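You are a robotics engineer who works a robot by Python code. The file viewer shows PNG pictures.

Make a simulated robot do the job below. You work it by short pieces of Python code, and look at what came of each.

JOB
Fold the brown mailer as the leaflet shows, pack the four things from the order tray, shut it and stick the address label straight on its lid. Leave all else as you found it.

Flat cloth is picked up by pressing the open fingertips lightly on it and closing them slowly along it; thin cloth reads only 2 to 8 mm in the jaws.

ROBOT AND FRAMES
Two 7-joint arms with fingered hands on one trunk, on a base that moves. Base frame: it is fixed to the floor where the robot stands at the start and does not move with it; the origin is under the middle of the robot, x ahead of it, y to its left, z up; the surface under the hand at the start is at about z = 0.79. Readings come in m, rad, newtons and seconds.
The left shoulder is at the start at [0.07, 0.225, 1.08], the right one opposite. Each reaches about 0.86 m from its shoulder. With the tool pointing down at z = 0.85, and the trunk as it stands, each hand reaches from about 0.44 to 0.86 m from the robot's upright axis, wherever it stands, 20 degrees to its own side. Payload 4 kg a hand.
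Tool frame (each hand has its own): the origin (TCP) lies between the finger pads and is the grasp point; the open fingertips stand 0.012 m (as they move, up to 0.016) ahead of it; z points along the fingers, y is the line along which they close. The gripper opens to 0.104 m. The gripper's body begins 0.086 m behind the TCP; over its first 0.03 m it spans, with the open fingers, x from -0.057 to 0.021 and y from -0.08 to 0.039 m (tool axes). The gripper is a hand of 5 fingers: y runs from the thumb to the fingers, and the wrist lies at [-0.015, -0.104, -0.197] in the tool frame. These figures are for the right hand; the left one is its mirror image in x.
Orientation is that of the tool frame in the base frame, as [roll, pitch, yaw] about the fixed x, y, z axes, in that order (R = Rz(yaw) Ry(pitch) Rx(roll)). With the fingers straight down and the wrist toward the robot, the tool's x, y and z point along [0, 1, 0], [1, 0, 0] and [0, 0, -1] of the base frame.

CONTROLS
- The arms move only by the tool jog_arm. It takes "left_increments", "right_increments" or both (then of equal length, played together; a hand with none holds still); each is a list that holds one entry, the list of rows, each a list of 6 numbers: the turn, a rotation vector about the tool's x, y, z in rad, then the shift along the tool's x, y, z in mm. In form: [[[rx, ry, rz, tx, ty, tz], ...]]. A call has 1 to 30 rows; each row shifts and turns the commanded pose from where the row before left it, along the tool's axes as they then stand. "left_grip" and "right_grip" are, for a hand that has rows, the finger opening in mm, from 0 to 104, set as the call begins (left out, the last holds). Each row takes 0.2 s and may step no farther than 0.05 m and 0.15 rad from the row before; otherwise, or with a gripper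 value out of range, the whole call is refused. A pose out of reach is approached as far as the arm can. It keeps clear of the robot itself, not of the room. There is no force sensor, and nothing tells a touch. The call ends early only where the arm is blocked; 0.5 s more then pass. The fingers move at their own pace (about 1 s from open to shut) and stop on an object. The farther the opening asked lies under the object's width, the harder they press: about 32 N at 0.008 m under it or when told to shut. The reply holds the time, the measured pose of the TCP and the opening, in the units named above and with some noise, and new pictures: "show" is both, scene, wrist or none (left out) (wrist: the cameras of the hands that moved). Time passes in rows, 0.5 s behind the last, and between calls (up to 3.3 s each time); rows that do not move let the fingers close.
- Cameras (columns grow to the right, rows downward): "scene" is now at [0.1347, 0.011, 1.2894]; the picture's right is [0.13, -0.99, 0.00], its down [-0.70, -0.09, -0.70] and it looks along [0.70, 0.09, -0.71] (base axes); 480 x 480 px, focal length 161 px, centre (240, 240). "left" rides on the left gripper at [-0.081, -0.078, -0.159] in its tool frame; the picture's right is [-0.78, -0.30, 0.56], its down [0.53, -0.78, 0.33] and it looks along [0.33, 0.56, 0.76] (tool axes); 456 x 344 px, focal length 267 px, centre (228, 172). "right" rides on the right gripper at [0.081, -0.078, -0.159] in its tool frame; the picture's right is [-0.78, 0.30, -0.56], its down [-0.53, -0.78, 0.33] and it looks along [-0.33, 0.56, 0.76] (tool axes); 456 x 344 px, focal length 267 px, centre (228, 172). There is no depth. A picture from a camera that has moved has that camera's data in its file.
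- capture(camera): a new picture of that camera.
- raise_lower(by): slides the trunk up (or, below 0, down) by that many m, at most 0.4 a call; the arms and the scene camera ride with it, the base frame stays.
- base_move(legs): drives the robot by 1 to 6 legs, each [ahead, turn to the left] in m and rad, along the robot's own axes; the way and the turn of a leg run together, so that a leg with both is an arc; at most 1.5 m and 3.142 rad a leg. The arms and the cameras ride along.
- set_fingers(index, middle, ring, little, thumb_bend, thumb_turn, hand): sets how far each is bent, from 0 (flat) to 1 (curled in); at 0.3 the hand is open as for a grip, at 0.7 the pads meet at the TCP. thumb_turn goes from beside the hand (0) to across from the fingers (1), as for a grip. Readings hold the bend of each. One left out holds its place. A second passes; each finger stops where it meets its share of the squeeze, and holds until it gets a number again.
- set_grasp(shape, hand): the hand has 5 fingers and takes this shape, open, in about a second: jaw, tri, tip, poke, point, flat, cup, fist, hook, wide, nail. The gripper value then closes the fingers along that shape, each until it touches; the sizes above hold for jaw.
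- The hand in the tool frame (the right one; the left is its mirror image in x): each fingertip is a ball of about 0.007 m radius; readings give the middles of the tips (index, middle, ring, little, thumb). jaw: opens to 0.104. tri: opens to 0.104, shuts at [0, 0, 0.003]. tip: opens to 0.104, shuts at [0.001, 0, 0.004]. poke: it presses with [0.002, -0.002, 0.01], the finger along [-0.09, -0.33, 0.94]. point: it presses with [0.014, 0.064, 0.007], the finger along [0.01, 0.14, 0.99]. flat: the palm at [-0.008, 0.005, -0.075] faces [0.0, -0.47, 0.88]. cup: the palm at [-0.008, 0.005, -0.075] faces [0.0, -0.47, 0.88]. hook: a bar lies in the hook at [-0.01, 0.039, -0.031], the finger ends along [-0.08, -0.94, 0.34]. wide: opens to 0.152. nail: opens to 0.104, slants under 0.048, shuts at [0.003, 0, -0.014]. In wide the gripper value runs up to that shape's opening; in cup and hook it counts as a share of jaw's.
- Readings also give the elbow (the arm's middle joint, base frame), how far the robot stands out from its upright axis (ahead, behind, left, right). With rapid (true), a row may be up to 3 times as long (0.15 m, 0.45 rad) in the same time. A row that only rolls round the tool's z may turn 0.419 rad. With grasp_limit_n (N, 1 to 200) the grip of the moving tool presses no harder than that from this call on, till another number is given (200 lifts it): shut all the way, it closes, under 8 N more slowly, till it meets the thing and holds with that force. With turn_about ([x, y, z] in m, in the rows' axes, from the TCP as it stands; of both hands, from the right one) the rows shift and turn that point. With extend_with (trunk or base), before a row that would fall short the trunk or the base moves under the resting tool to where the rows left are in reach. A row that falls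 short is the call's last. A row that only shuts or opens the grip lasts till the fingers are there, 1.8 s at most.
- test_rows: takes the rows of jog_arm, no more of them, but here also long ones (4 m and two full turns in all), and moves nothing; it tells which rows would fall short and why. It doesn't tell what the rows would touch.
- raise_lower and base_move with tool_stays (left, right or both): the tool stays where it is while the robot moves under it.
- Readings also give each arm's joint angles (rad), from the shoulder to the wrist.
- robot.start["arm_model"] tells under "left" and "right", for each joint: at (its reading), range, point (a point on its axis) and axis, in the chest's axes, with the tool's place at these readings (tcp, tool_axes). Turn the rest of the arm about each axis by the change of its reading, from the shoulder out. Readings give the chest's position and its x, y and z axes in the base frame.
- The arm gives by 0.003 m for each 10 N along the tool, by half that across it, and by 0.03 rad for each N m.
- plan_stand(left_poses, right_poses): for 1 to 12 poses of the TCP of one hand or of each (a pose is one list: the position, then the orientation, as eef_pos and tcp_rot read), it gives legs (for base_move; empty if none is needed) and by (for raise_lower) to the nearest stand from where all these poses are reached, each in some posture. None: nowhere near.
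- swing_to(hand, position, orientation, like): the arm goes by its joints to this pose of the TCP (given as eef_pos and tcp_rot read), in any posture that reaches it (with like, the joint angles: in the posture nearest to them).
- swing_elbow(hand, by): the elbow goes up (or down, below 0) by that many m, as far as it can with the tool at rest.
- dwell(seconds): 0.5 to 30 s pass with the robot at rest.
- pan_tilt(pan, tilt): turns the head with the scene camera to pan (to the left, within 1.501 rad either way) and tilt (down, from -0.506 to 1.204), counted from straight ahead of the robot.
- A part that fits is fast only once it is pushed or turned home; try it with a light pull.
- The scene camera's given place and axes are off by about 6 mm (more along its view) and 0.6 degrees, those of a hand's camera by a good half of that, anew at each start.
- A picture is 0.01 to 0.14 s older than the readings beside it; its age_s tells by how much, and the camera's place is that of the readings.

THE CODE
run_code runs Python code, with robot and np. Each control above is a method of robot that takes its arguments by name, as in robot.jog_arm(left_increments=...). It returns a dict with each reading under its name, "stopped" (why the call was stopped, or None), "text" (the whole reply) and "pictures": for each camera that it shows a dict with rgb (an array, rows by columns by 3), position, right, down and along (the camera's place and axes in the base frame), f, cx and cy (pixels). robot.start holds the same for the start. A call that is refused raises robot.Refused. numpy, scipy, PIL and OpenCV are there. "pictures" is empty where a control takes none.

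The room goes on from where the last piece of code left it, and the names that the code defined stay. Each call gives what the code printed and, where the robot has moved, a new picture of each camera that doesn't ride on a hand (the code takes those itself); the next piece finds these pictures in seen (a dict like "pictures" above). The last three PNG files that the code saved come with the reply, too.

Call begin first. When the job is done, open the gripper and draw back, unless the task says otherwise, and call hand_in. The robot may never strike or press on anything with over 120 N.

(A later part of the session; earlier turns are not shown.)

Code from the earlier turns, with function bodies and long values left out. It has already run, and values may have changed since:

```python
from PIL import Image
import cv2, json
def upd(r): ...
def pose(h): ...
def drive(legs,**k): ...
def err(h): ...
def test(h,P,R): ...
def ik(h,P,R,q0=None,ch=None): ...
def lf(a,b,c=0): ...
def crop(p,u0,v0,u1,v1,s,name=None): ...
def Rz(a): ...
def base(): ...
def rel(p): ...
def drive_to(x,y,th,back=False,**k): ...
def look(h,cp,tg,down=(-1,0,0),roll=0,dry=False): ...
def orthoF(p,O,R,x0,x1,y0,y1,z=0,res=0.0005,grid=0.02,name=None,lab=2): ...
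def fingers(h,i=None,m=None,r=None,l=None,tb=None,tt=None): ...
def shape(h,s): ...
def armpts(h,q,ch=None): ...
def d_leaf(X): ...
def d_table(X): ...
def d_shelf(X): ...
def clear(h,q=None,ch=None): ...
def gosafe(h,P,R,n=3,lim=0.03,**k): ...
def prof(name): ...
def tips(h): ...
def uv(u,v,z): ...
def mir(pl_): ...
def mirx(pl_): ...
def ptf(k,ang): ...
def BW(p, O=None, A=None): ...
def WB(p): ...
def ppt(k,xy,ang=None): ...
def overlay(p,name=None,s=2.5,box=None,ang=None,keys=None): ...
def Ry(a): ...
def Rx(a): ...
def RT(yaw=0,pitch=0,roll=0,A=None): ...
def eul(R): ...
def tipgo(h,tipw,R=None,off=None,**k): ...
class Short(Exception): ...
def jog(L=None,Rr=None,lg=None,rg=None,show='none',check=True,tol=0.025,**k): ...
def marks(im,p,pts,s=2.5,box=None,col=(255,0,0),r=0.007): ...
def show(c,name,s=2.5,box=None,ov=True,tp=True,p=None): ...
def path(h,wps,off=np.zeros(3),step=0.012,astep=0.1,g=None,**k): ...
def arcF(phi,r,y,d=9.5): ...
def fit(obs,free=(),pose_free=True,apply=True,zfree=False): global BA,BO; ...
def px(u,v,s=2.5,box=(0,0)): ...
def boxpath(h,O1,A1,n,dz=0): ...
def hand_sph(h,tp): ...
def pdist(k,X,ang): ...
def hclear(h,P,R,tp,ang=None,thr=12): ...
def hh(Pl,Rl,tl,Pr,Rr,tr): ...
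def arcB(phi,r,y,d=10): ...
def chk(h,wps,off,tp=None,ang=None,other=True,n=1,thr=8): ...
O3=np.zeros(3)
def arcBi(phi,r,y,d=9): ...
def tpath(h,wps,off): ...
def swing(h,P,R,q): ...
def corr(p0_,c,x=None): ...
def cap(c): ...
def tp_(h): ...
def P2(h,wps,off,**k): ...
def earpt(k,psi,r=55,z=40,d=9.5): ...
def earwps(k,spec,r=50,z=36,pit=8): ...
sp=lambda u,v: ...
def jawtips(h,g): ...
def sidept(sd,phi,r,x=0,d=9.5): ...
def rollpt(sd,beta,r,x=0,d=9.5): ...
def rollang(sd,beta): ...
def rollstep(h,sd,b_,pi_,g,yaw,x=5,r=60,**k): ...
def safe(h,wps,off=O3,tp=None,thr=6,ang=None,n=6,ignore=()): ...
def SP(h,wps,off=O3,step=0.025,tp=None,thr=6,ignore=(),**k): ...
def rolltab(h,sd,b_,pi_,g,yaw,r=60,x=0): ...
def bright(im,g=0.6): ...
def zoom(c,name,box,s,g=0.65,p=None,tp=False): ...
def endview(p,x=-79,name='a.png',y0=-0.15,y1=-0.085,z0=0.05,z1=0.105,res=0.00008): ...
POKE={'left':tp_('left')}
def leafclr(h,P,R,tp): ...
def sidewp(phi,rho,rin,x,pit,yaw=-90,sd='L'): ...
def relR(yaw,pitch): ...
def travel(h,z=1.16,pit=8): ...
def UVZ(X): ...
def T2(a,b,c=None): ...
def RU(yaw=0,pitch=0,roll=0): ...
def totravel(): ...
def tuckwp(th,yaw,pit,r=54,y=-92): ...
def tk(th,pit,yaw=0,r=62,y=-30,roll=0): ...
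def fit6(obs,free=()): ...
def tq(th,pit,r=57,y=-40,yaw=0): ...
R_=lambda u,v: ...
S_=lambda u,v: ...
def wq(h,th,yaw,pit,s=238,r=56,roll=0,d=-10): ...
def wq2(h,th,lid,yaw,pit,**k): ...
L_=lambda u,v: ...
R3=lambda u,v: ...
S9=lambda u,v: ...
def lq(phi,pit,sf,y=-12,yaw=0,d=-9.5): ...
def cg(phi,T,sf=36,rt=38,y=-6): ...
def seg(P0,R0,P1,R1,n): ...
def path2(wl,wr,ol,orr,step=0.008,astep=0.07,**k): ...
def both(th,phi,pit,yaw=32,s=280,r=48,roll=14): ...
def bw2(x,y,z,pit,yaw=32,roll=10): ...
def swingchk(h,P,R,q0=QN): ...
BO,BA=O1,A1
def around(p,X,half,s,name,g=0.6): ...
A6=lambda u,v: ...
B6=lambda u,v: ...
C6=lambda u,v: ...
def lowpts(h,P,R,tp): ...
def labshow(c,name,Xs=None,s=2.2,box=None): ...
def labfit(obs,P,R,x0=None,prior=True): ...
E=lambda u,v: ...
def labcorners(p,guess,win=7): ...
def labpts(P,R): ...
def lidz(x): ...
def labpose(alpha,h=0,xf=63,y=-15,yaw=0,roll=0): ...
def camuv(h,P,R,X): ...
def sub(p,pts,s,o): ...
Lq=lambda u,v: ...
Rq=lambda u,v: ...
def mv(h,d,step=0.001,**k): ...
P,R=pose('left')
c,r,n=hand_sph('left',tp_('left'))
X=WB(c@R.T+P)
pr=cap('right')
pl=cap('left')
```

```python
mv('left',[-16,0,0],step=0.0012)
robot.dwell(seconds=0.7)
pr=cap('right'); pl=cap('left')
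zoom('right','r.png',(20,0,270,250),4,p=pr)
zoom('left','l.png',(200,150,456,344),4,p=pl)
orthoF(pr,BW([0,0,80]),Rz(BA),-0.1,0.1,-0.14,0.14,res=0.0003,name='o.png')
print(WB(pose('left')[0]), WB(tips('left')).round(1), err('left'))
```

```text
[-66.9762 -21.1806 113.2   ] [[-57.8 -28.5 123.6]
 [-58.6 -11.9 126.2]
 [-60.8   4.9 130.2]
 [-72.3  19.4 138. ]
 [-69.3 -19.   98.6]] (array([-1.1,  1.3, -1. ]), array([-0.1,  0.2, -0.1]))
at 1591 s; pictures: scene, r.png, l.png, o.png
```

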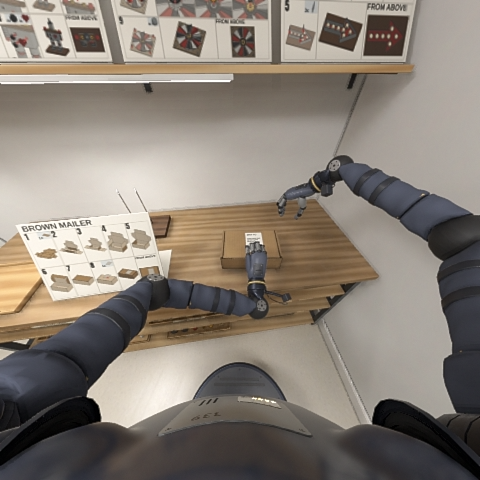

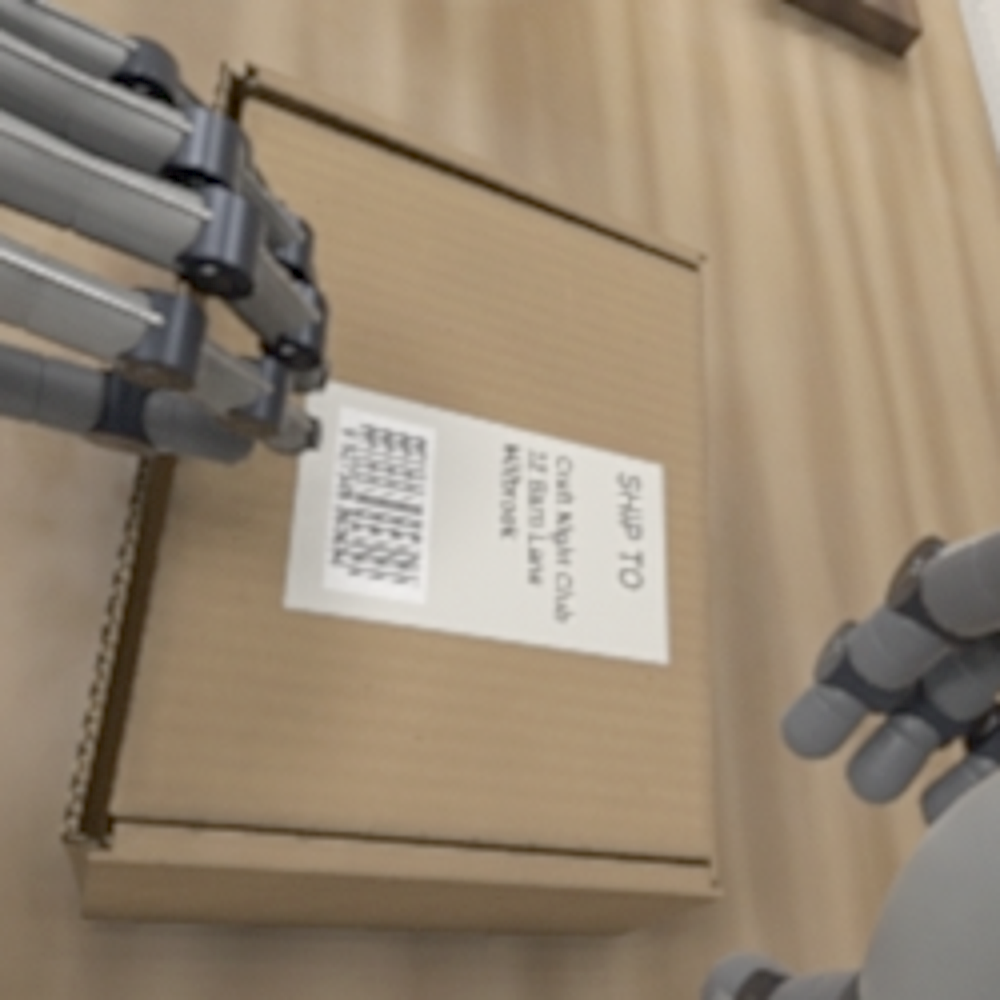

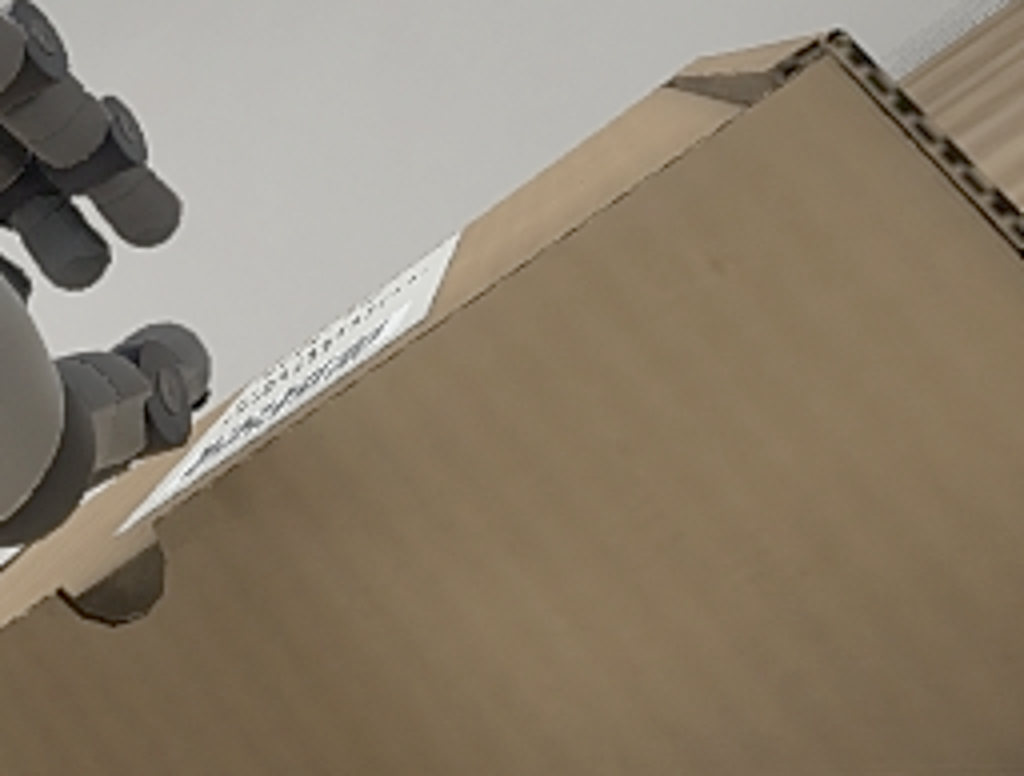

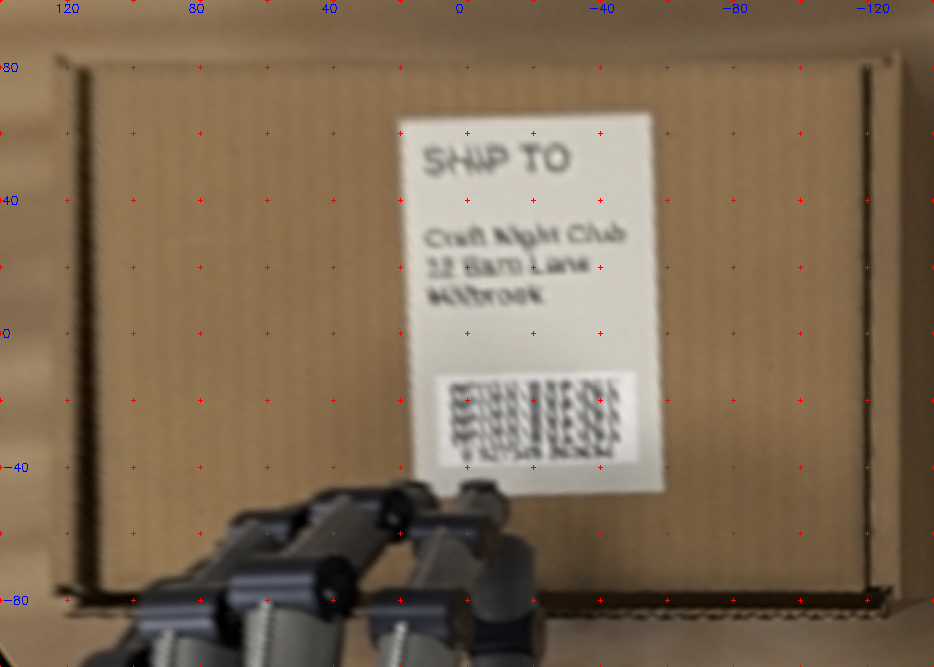

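```python
mv('left',[-10,0,15],step=0.005)
mv('left',[-20,40,70],step=0.015)
robot.dwell(seconds=0.5)
pr=cap('right'); pl=cap('left')
zoom('right','r.png',(20,0,270,250),4,p=pr)
im=orthoF(pr,BW([0,0,80]),Rz(BA),-0.1,0.1,-0.14,0.14,res=0.0003,name='o.png')
def labang(p,z=80):
    im=orthoF(p,BW([0,0,z]),Rz(BA),-0.1,0.1,-0.14,0.14,res=0.00025,grid=0)
    b=im[...,2].astype(float); r=im[...,0].astype(float)
    m=((b/(r+1))>0.8)&(r>110)
    m=cv2.morphologyEx(m.astype(np.uint8),cv2.MORPH_CLOSE,np.ones((25,25),np.uint8))
    n,lb,st,ce=cv2.connectedComponentsWithStats(m)
    k=lb[int((0.1-0.01)/0.00025),int((0.14+0.02)/0.00025)]
    cs,_=cv2.findContours((lb==k).astype(np.uint8),cv2.RETR_EXTERNAL,cv2.CHAIN_APPROX_NONE)
    c=max(cs,key=len)[:,0,:].astype(float); X=np.c_[100-c[:,1]*0.25,140-c[:,0]*0.25]
    cx,cy=(X.max(0)+X.min(0))/2; out={}
    for nm,sel,ax in (('L',(X[:,1]>cy+25)&(abs(X[:,0]-cx)<45),0),('R',(X[:,1]<cy-25)&(abs(X[:,0]-cx)<45),0),('F',(X[:,0]>cx+45)&(abs(X[:,1]-cy)<28),1),('N',(X[:,0]<cx-45)&(abs(X[:,1]-cy)<28),1)):
        a=np.polyfit(X[sel,ax],X[sel,1-ax],1); out[nm]=(round(np.degrees(np.arctan(a[0]))*(1 if ax==0 else -1),2),round(float(np.polyval(a,[cx,cy][ax])),1))
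    return (round(cx,1),round(cy,1)),out
print(labang(pr))
```

```text
((np.float64(8.6), np.float64(-19.5)), {'L': (np.float64(2.27), 17.8), 'R': (np.float64(1.94), -57.2), 'F': (np.float64(1.33), 65.1), 'N': (np.float64(1.27), -48.3)})
at 1595 s; pictures: scene, r.png, o.png
```

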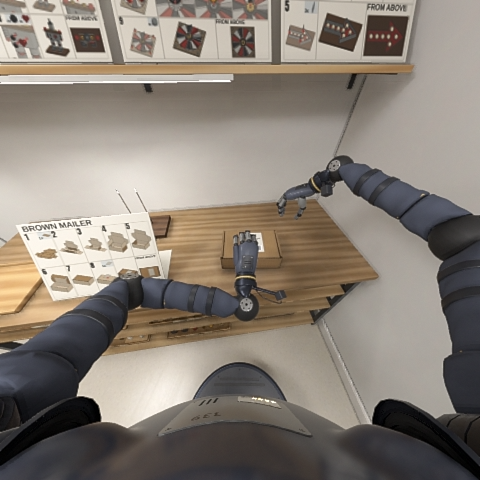

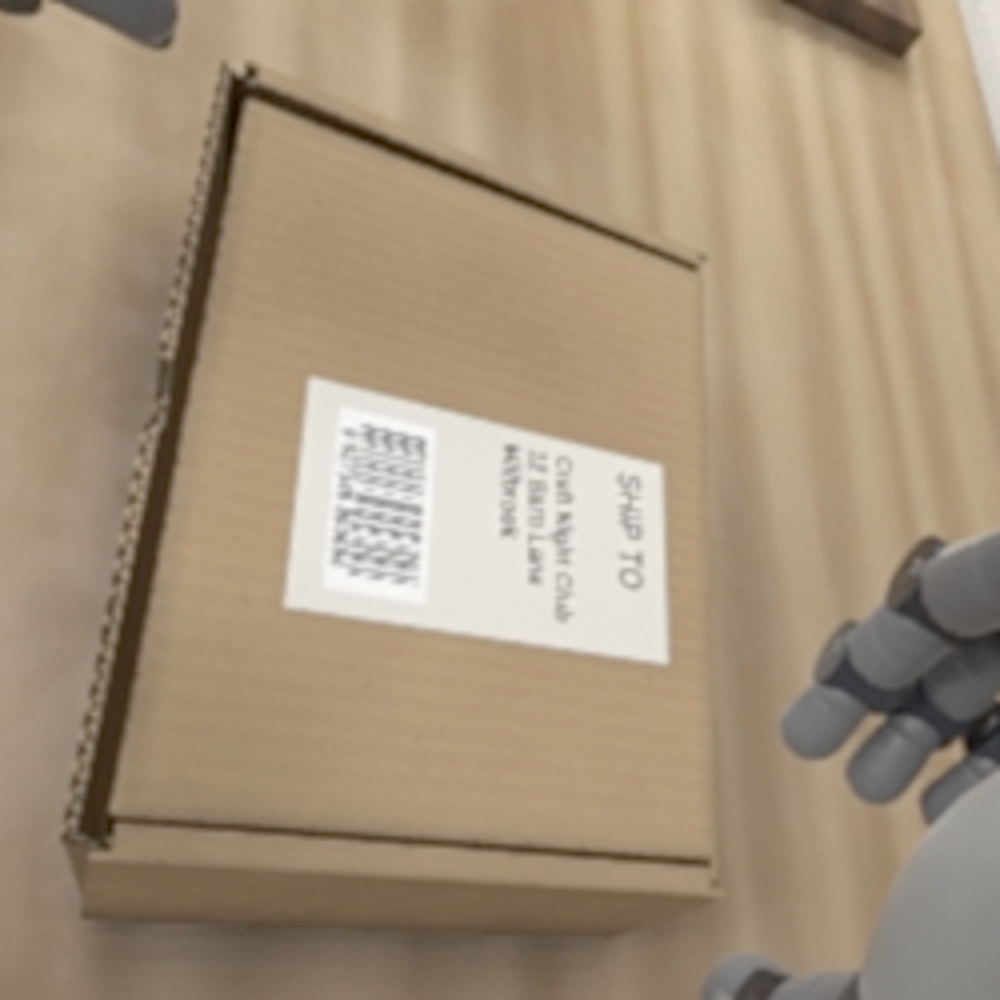

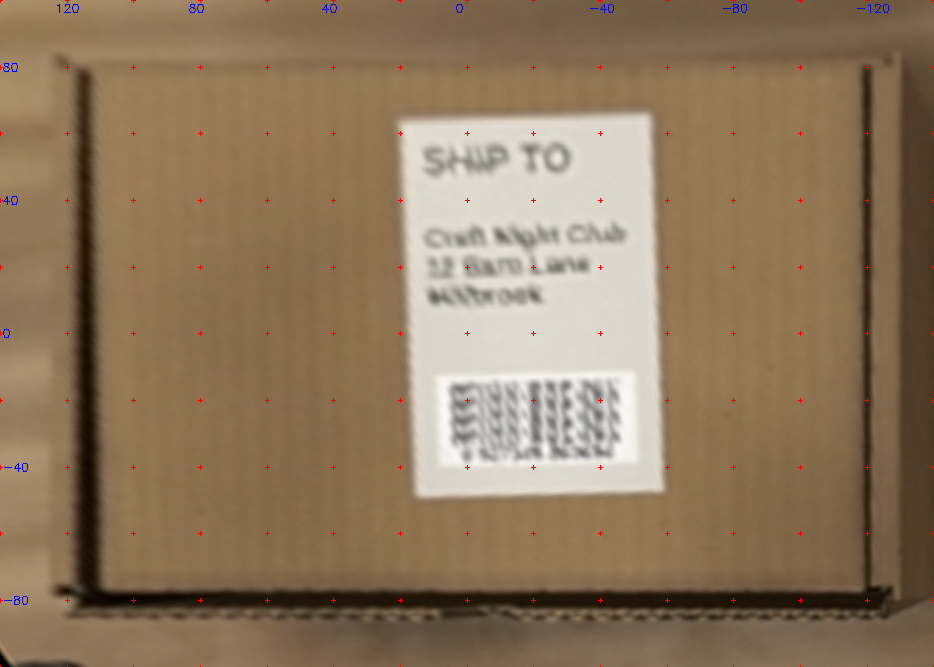

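```python
print(WB(pr['position']), WB(pose('left')[0]))
off=POKE['left'][0]
for yaw in (0,-20,-35):
    R=RT(yaw,25)
    print(yaw)
    chk('left',[(BW([-70,20,190]),R),(BW([8,-20,110]),R),(BW([8,-20,85]),R),(BW([52,-45,85]),R),(BW([-36,-47,85]),R),(BW([52,8,85]),R)],off,tp=POKE['left'],thr=12)
```

```text
[ -75.9066 -191.3412  373.5965] [-98.53   18.757 198.8  ]
0
0 [-70.  20. 190.] {}   
1 [  8. -20. 110.] {}   
2 [  8. -20.  85.] {'lid': (-6, 'idx')}   
3 [ 52. -45.  85.] {'lid': (-7, 'idx')}   
4 [-36. -47.  85.] {'lid': (-4, 'idx')}   
5 [52.  8. 85.] {'lid': (-7, 'idx')}   
-20
0 [-70.  20. 190.] {}   
1 [  8. -20. 110.] {}   
2 [  8. -20.  85.] {'lid': (-6, 'idx')}   
3 [ 52. -45.  85.] {'lid': (-7, 'idx')}   
4 [-36. -47.  85.] {'lid': (-4, 'idx')}   
5 [52.  8. 85.] {'lid': (-7, 'idx')}   
-35
0 [-70.  20. 190.] {}   
1 [  8. -20. 110.] {}   
2 [  8. -20.  85.] {'lid': (-6, 'idx')}   
3 [ 52. -45.  85.] {'lid': (-7, 'idx')}   
4 [-36. -47.  85.] {'lid': (-4, 'idx')}   
5 [52.  8. 85.] {'lid': (-7, 'idx')}
at 1595 s; pictures: none, as the robot has not moved
```

```python
R=RT(-20,25)
SP('left',[(BW([-70,20,200]),R)],O3,step=0.02)
shape('left','poke')
off=tp_('left')[0].copy(); print(off)
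SP('left',[(BW([8,-20,140]),R),(BW([8,-20,108]),R)],off,step=0.015)
pr=cap('right'); pl=cap('left')
zoom('right','r.png',(20,0,270,250),4,p=pr)
zoom('left','l.png',(0,0,456,344),2.2,p=pl)
print(WB(tips('left')).round(1), err('left'), clear('left'))
```

```text
[-0.0014  0.0046  0.005 ]
[[  5.3 -20.1 108.8]
 [-15.3  -1.  151.3]
 [-15.9  16.1 158.3]
 [-14.7  29.7 163.6]
 [-17.1 -16.2 146.7]] (array([ 1.1, -0.8,  0.3]), array([-0.1,  0.1,  0.2])) {'leaf': (0.158, 'upper'), 'table': (0.144, 'hand'), 'shelf': (0.437, 'hand'), 'rwall': (0.504, 'cam'), 'bwall': (0.445, 'hand')}
at 1601 s; pictures: scene, r.png, l.png
```

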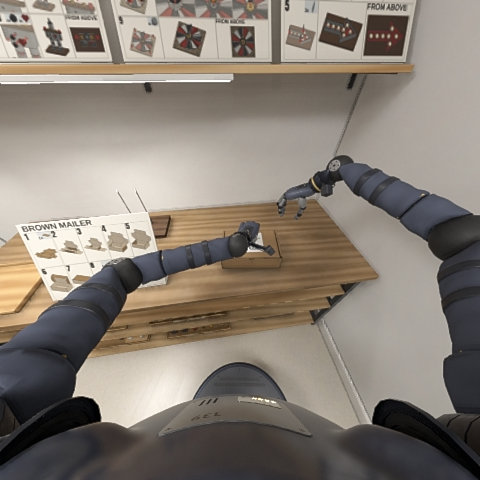

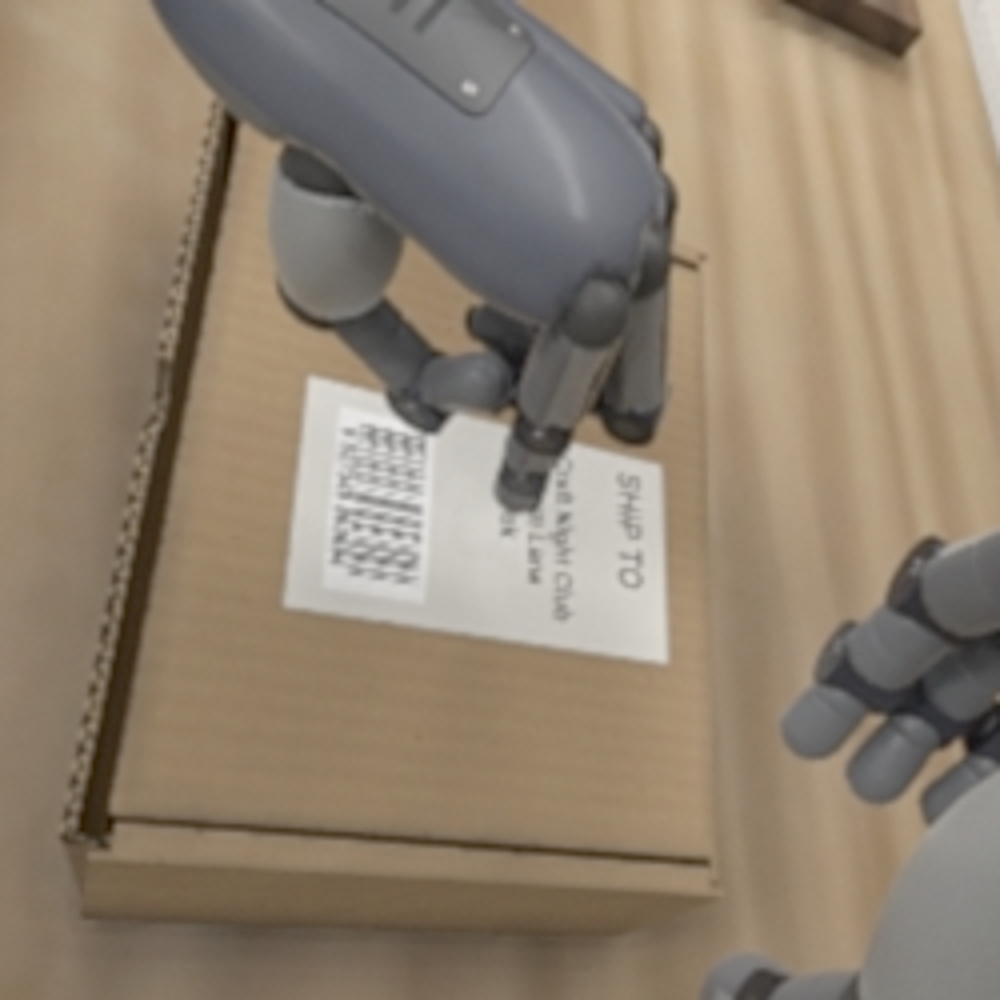

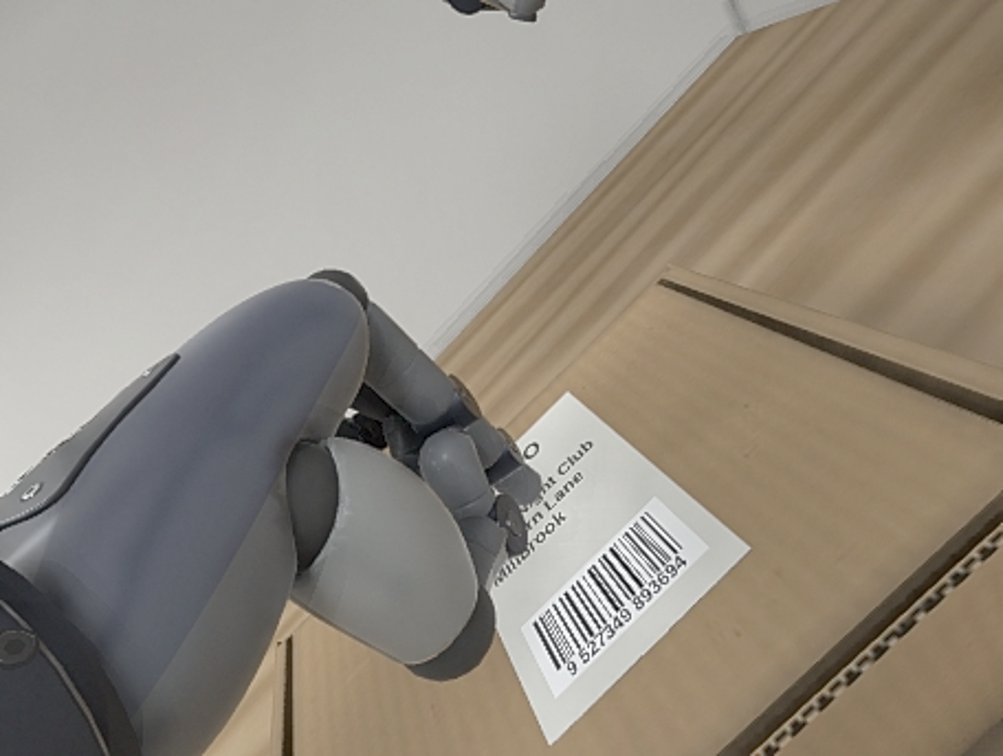

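```python
off=tp_('left')[0].copy(); print(off)
def press(x,y,zs,R=RT(-20,25),hold=0.6):
    for z in zs:
        P2('left',[(BW([x,y,z]),R)],off,step=0.004)
        print(z,WB(tips('left')[0]).round(1),*err('left'),(tp_('left')[0]*1000).round(1))
    upd(robot.dwell(seconds=hold))
press(8,-20,[95,90,88,86,84,82])
pr=cap('right'); pl=cap('left')
zoom('right','r.png',(20,0,270,250),4,p=pr)
zoom('left','l.png',(0,0,456,344),2.2,p=pl)
```

```text
[-0.0018  0.0014  0.003 ]
95 [  7.7 -19.4  94.5] [-0.4  0.5 -0.5] [-0.1  0.1  0.2] [-1.8  1.4  3. ]
90 [  7.  -20.2  90.6] [-0.9 -0.4  0.6] [-0.1  0.1  0.1] [-1.8  1.4  3. ]
88 [  6.3 -19.9  88.7] [-1.6 -0.3  0.7] [-0.1  0.1  0.1] [-1.8  1.4  3. ]
86 [  6.6 -19.8  86.6] [-1.4 -0.1  0.6] [-0.2 -0.1 -0. ] [-1.8  1.4  3. ]
84 [  6.9 -20.1  86.6] [-1.  -0.3  2.6] [-0.3 -0.3  0.1] [-1.8  1.4  3. ]
82 [  6.5 -20.1  86.4] [-1.4 -0.4  4.4] [-0.3 -0.4  0.1] [-1.8  1.4  3. ]
at 1605 s; pictures: scene, r.png, l.png
```

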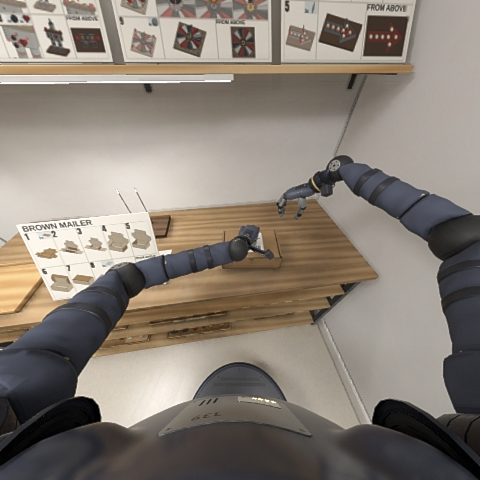

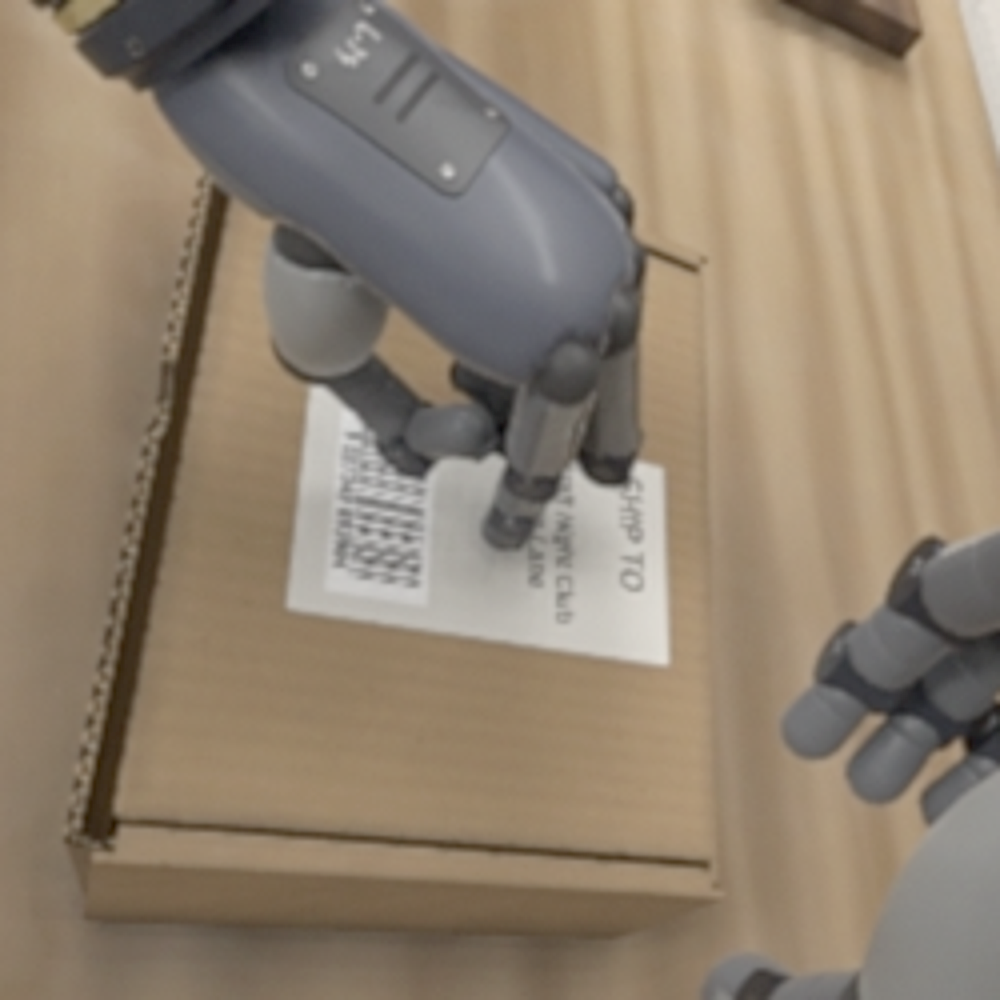

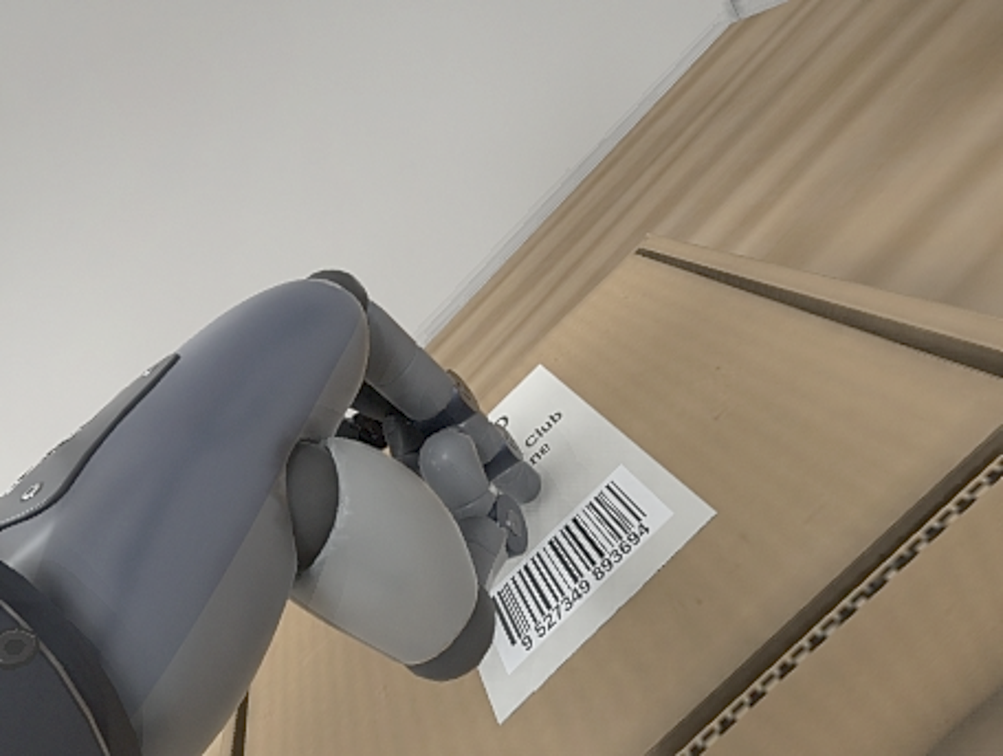

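```python
Rp=RT(-20,25); C=np.array([8.5,-19.5]); a=np.radians(1.7); M=np.array([[np.cos(a),-np.sin(a)],[np.sin(a),np.cos(a)]])
cur=np.array([8,-20.])
def dab(lx,ly,zp=82.5):
    global cur
    p=C+M@np.array([lx,ly])+np.array([1,0])
    P2('left',[(BW([*cur,96]),Rp)],off,step=0.006)
    P2('left',[(BW([*p,96]),Rp),(BW([*p,91]),Rp)],off,step=0.012)
    P2('left',[(BW([*p,zp]),Rp)],off,step=0.003)
    upd(robot.dwell(seconds=0.7))
    print((lx,ly),WB(tips('left')[0]).round(1),*err('left')); cur=p
for l in [(24,0),(47,0),(47,-28),(47,28),(0,28),(0,-28)]: dab(*l)
P2('left',[(BW([*cur,100]),Rp)],off,step=0.006)
pr=cap('right'); pl=cap('left')
zoom('right','r.png',(20,0,270,250),4,p=pr)
zoom('left','l.png',(0,0,456,344),2.2,p=pl)
```

```text
(24, 0) [ 32.2 -19.4  87.8] [-0.5 -0.1  5.2] [-0.3 -0.5  0.1]
(47, 0) [ 53.3 -18.2  88.8] [-2.4 -0.3  5.8] [-0.4 -0.5  0. ]
(47, -28) [ 53.  -46.3  88.5] [-2.3 -0.9  6.9] [-0.4 -0.5  0. ]
(47, 28) [51.   9.1 87.9] [-2.6 -1.5  6.3] [-0.4 -0.5  0.1]
(0, 28) [ 6.7  7.1 87.5] [-1.  -1.   5.6] [-0.3 -0.3  0.1]
(0, -28) [  8.2 -47.6  88.1] [-1.5 -0.5  5.2] [-0.3 -0.4  0. ]
at 1630 s; pictures: scene, r.png, l.png
```

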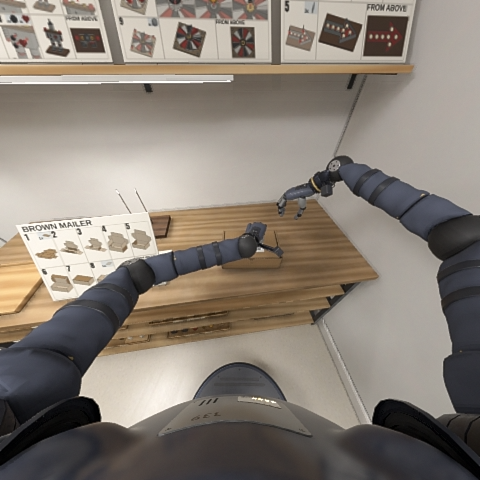

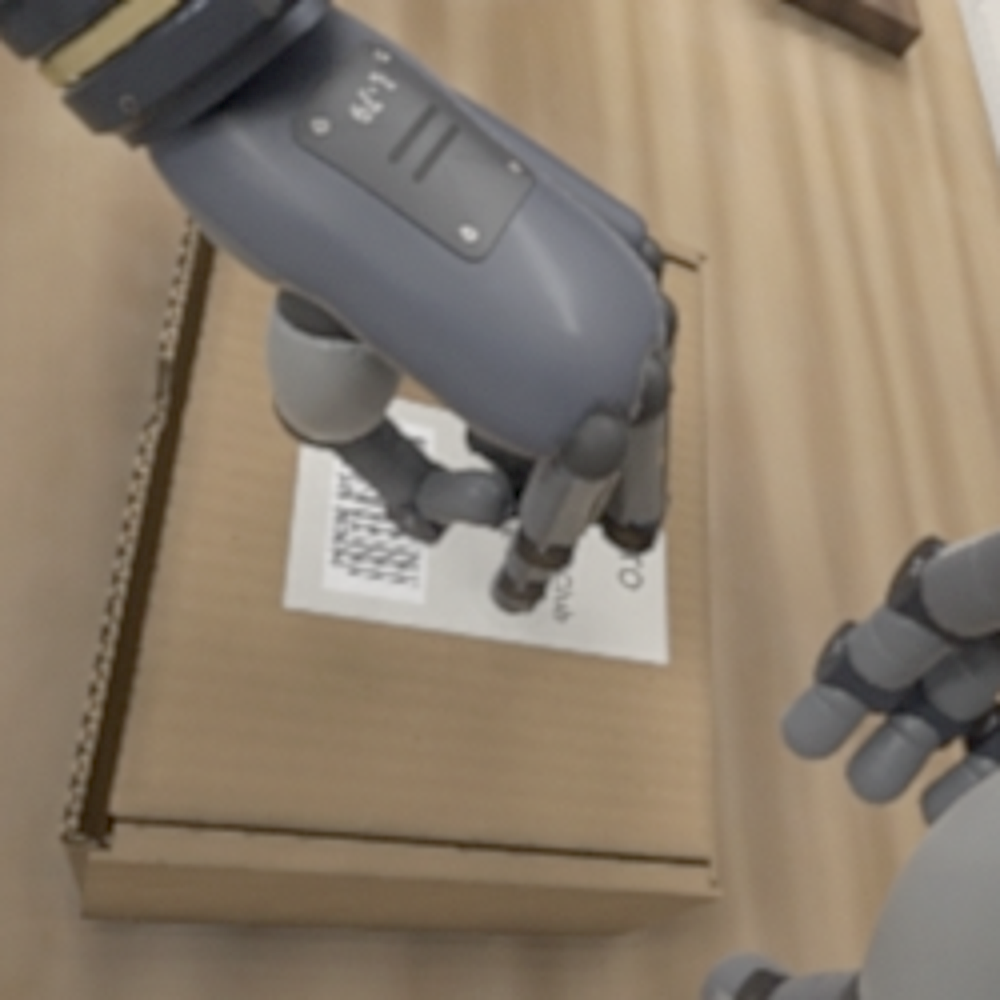

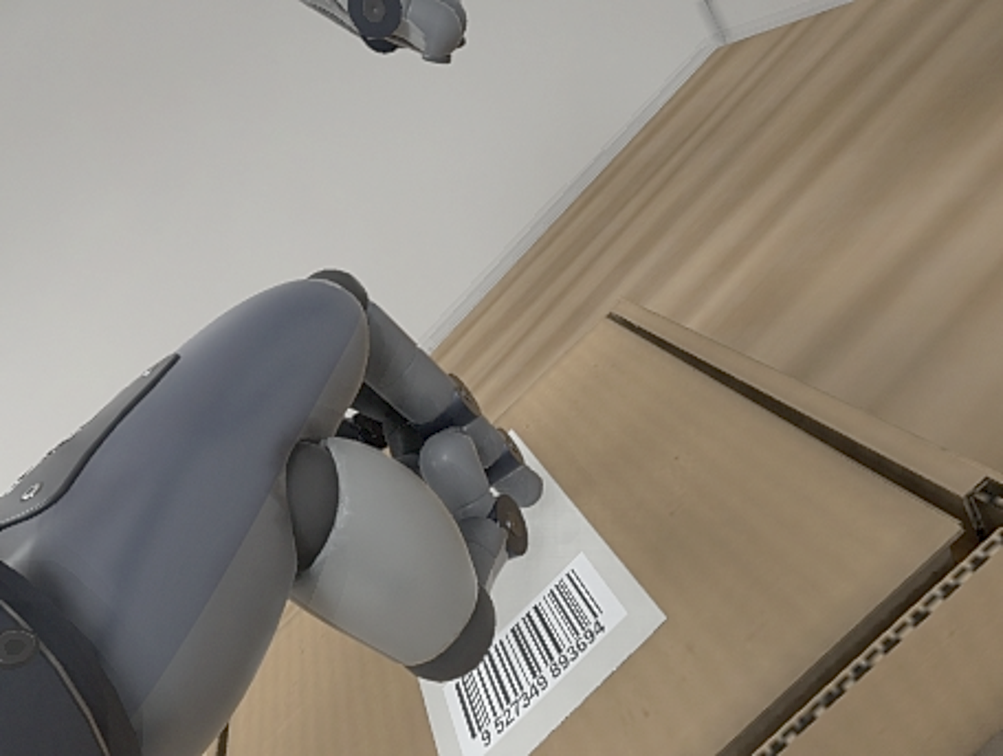

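```python
for l in [(-24,0),(-47,-28),(-47,0),(-47,28)]: dab(*l,zp=81.5)
P2('left',[(BW([*cur,100]),Rp)],off,step=0.006)
P2('left',[(BW([-30,30,130]),Rp),(BW([-60,70,160]),Rp)],off,step=0.02)
pr=cap('right'); pl=cap('left')
zoom('right','r.png',(20,0,270,250),4,p=pr)
zoom('left','l.png',(0,0,456,344),2.2,p=pl)
im=orthoF(pr,BW([0,0,80]),Rz(BA),-0.1,0.1,-0.14,0.14,res=0.0003,name='o.png')
print(labang(pr))
```

```text
(-24, 0) [-16.4 -20.3  87.4] [-0.2 -0.3  6.3] [-0.4 -0.5  0.1]
(-47, -28) [-37.6 -48.3  85.3] [-1.1  0.9  3. ] [-0.3 -0.6  0.1]
(-47, 0) [-38.9 -20.   86. ] [-1.2  0.3  4.4] [-0.3 -0.3  0.1]
(-47, 28) [-41.    7.9  87.1] [-2.5 -0.2  4.9] [-0.5 -0.4 -0. ]
((np.float64(8.0), np.float64(-17.8)), {'L': (np.float64(2.34), 19.6), 'R': (np.float64(1.78), -55.4), 'F': (np.float64(1.3), 64.5), 'N': (np.float64(1.27), -48.7)})
at 1649 s; pictures: scene, r.png, l.png, o.png
```

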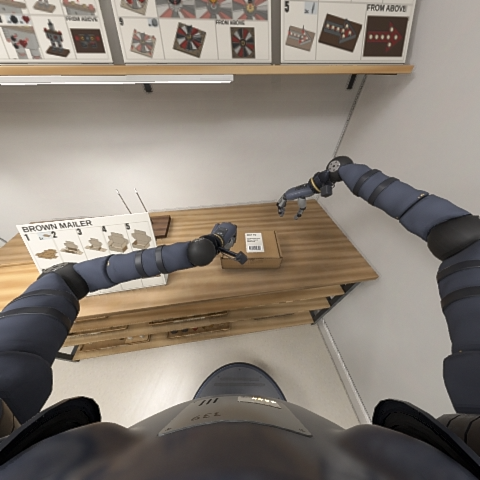

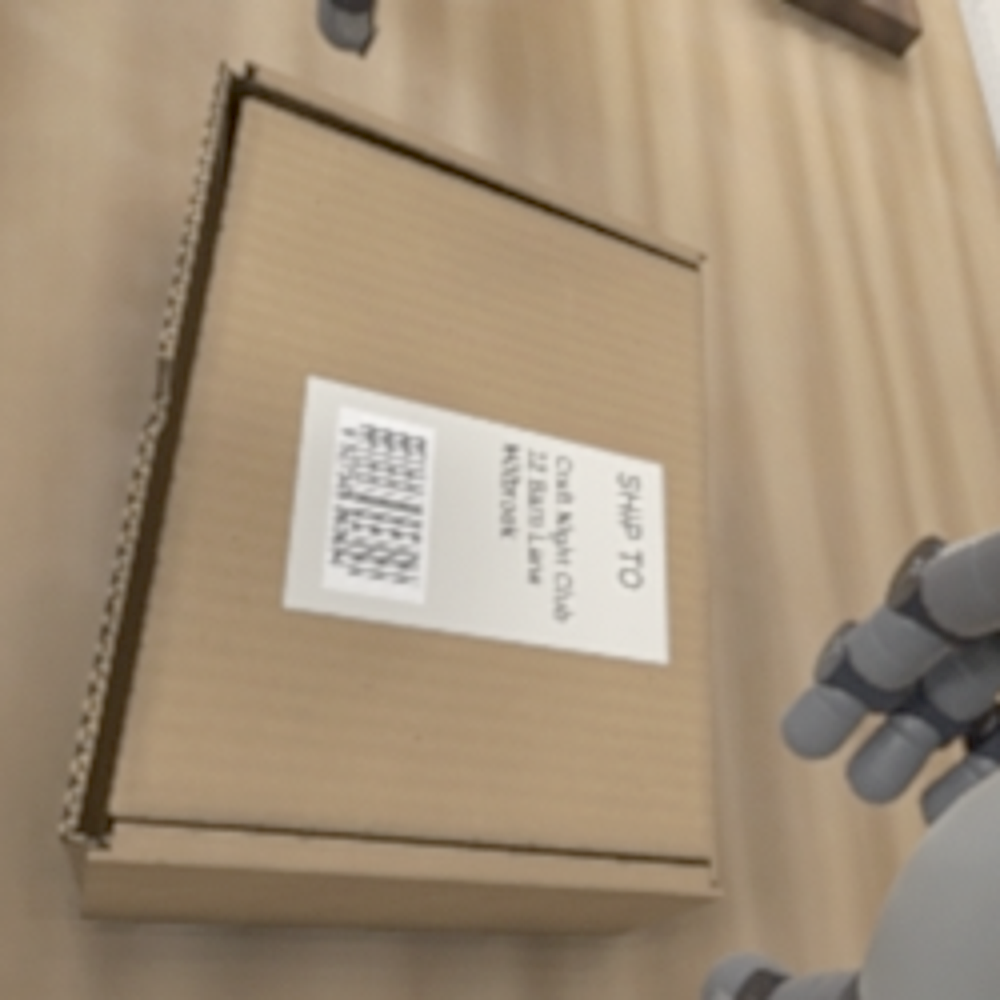

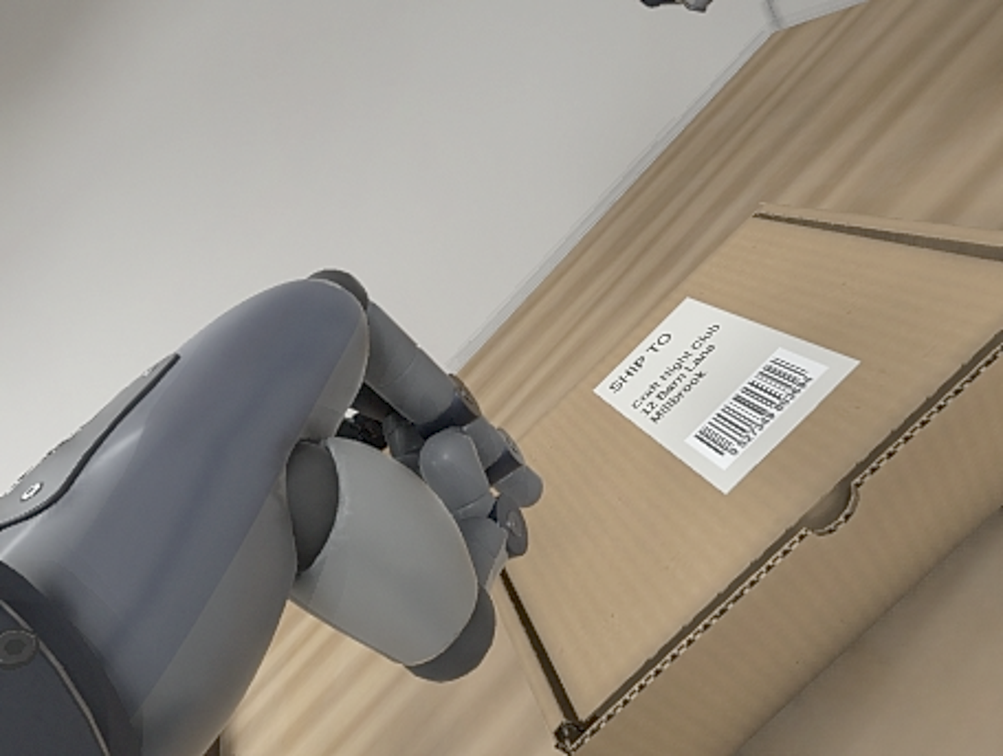

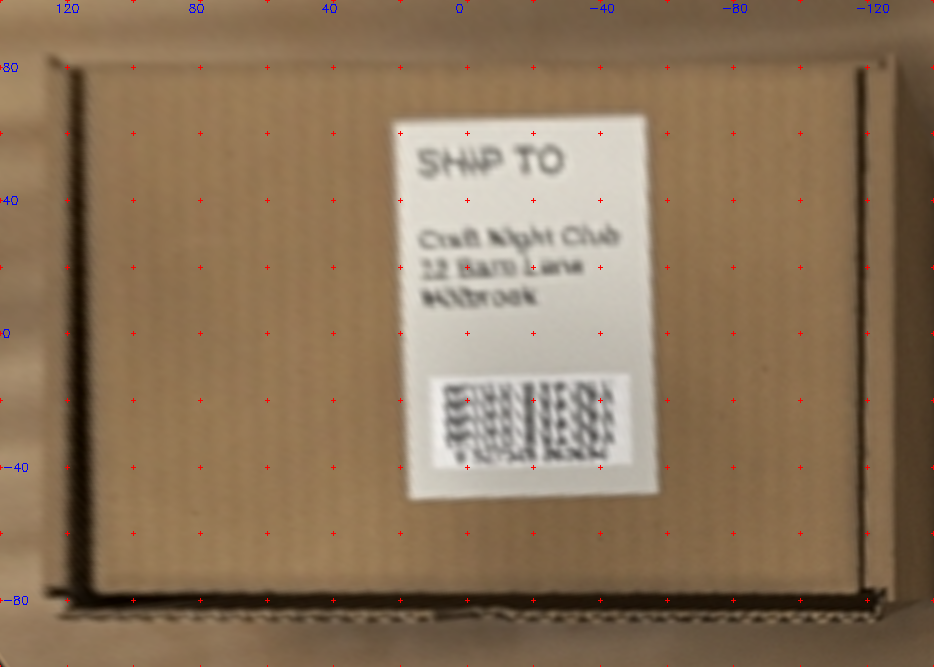

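```python
p0=cap('right')
P2('left',[(BW([-30,-20,125]),Rp),(BW([-30,-20,92]),Rp)],off,step=0.015)
P2('left',[(BW([-30,-20,85]),Rp)],off,step=0.002)
print(WB(tips('left')[0]).round(1),*err('left'))
P2('left',[(BW([-30,-14,85]),Rp)],off,step=0.0015)
print(WB(tips('left')[0]).round(1),*err('left'))
P2('left',[(BW([-30,-14,100]),Rp)],off,step=0.005)
P2('left',[(BW([-30,30,130]),Rp),(BW([-60,70,160]),Rp)],off,step=0.02)
pr=cap('right'); pl=cap('left')
zoom('right','r.png',(20,0,270,250),4,p=pr)
d=np.abs(pr['rgb'].astype(int)-p0['rgb'].astype(int))[0:250,20:270]
Image.fromarray(np.clip(d*4,0,255).astype(np.uint8)).resize((750,750)).save('d.png')
im=orthoF(pr,BW([0,0,80]),Rz(BA),-0.1,0.1,-0.14,0.14,res=0.0003,name='o.png')
print(labang(p0)); print(labang(pr))
```

```text
[-31.7 -21.1  85.1] [-0.7 -0.9  0.7] [-0.3 -0.2 -0. ]
[-31.6 -14.   87.4] [-1.1 -0.1  1.9] [-0.3 -0.2 -0. ]
((np.float64(7.9), np.float64(-17.8)), {'L': (np.float64(2.3), 19.6), 'R': (np.float64(1.79), -55.4), 'F': (np.float64(1.23), 64.5), 'N': (np.float64(1.31), -48.7)})
((np.float64(8.0), np.float64(-17.8)), {'L': (np.float64(2.35), 19.7), 'R': (np.float64(1.83), -55.3), 'F': (np.float64(1.28), 64.5), 'N': (np.float64(1.31), -48.7)})
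at 1656 s; pictures: scene, r.png, d.png, o.png
```

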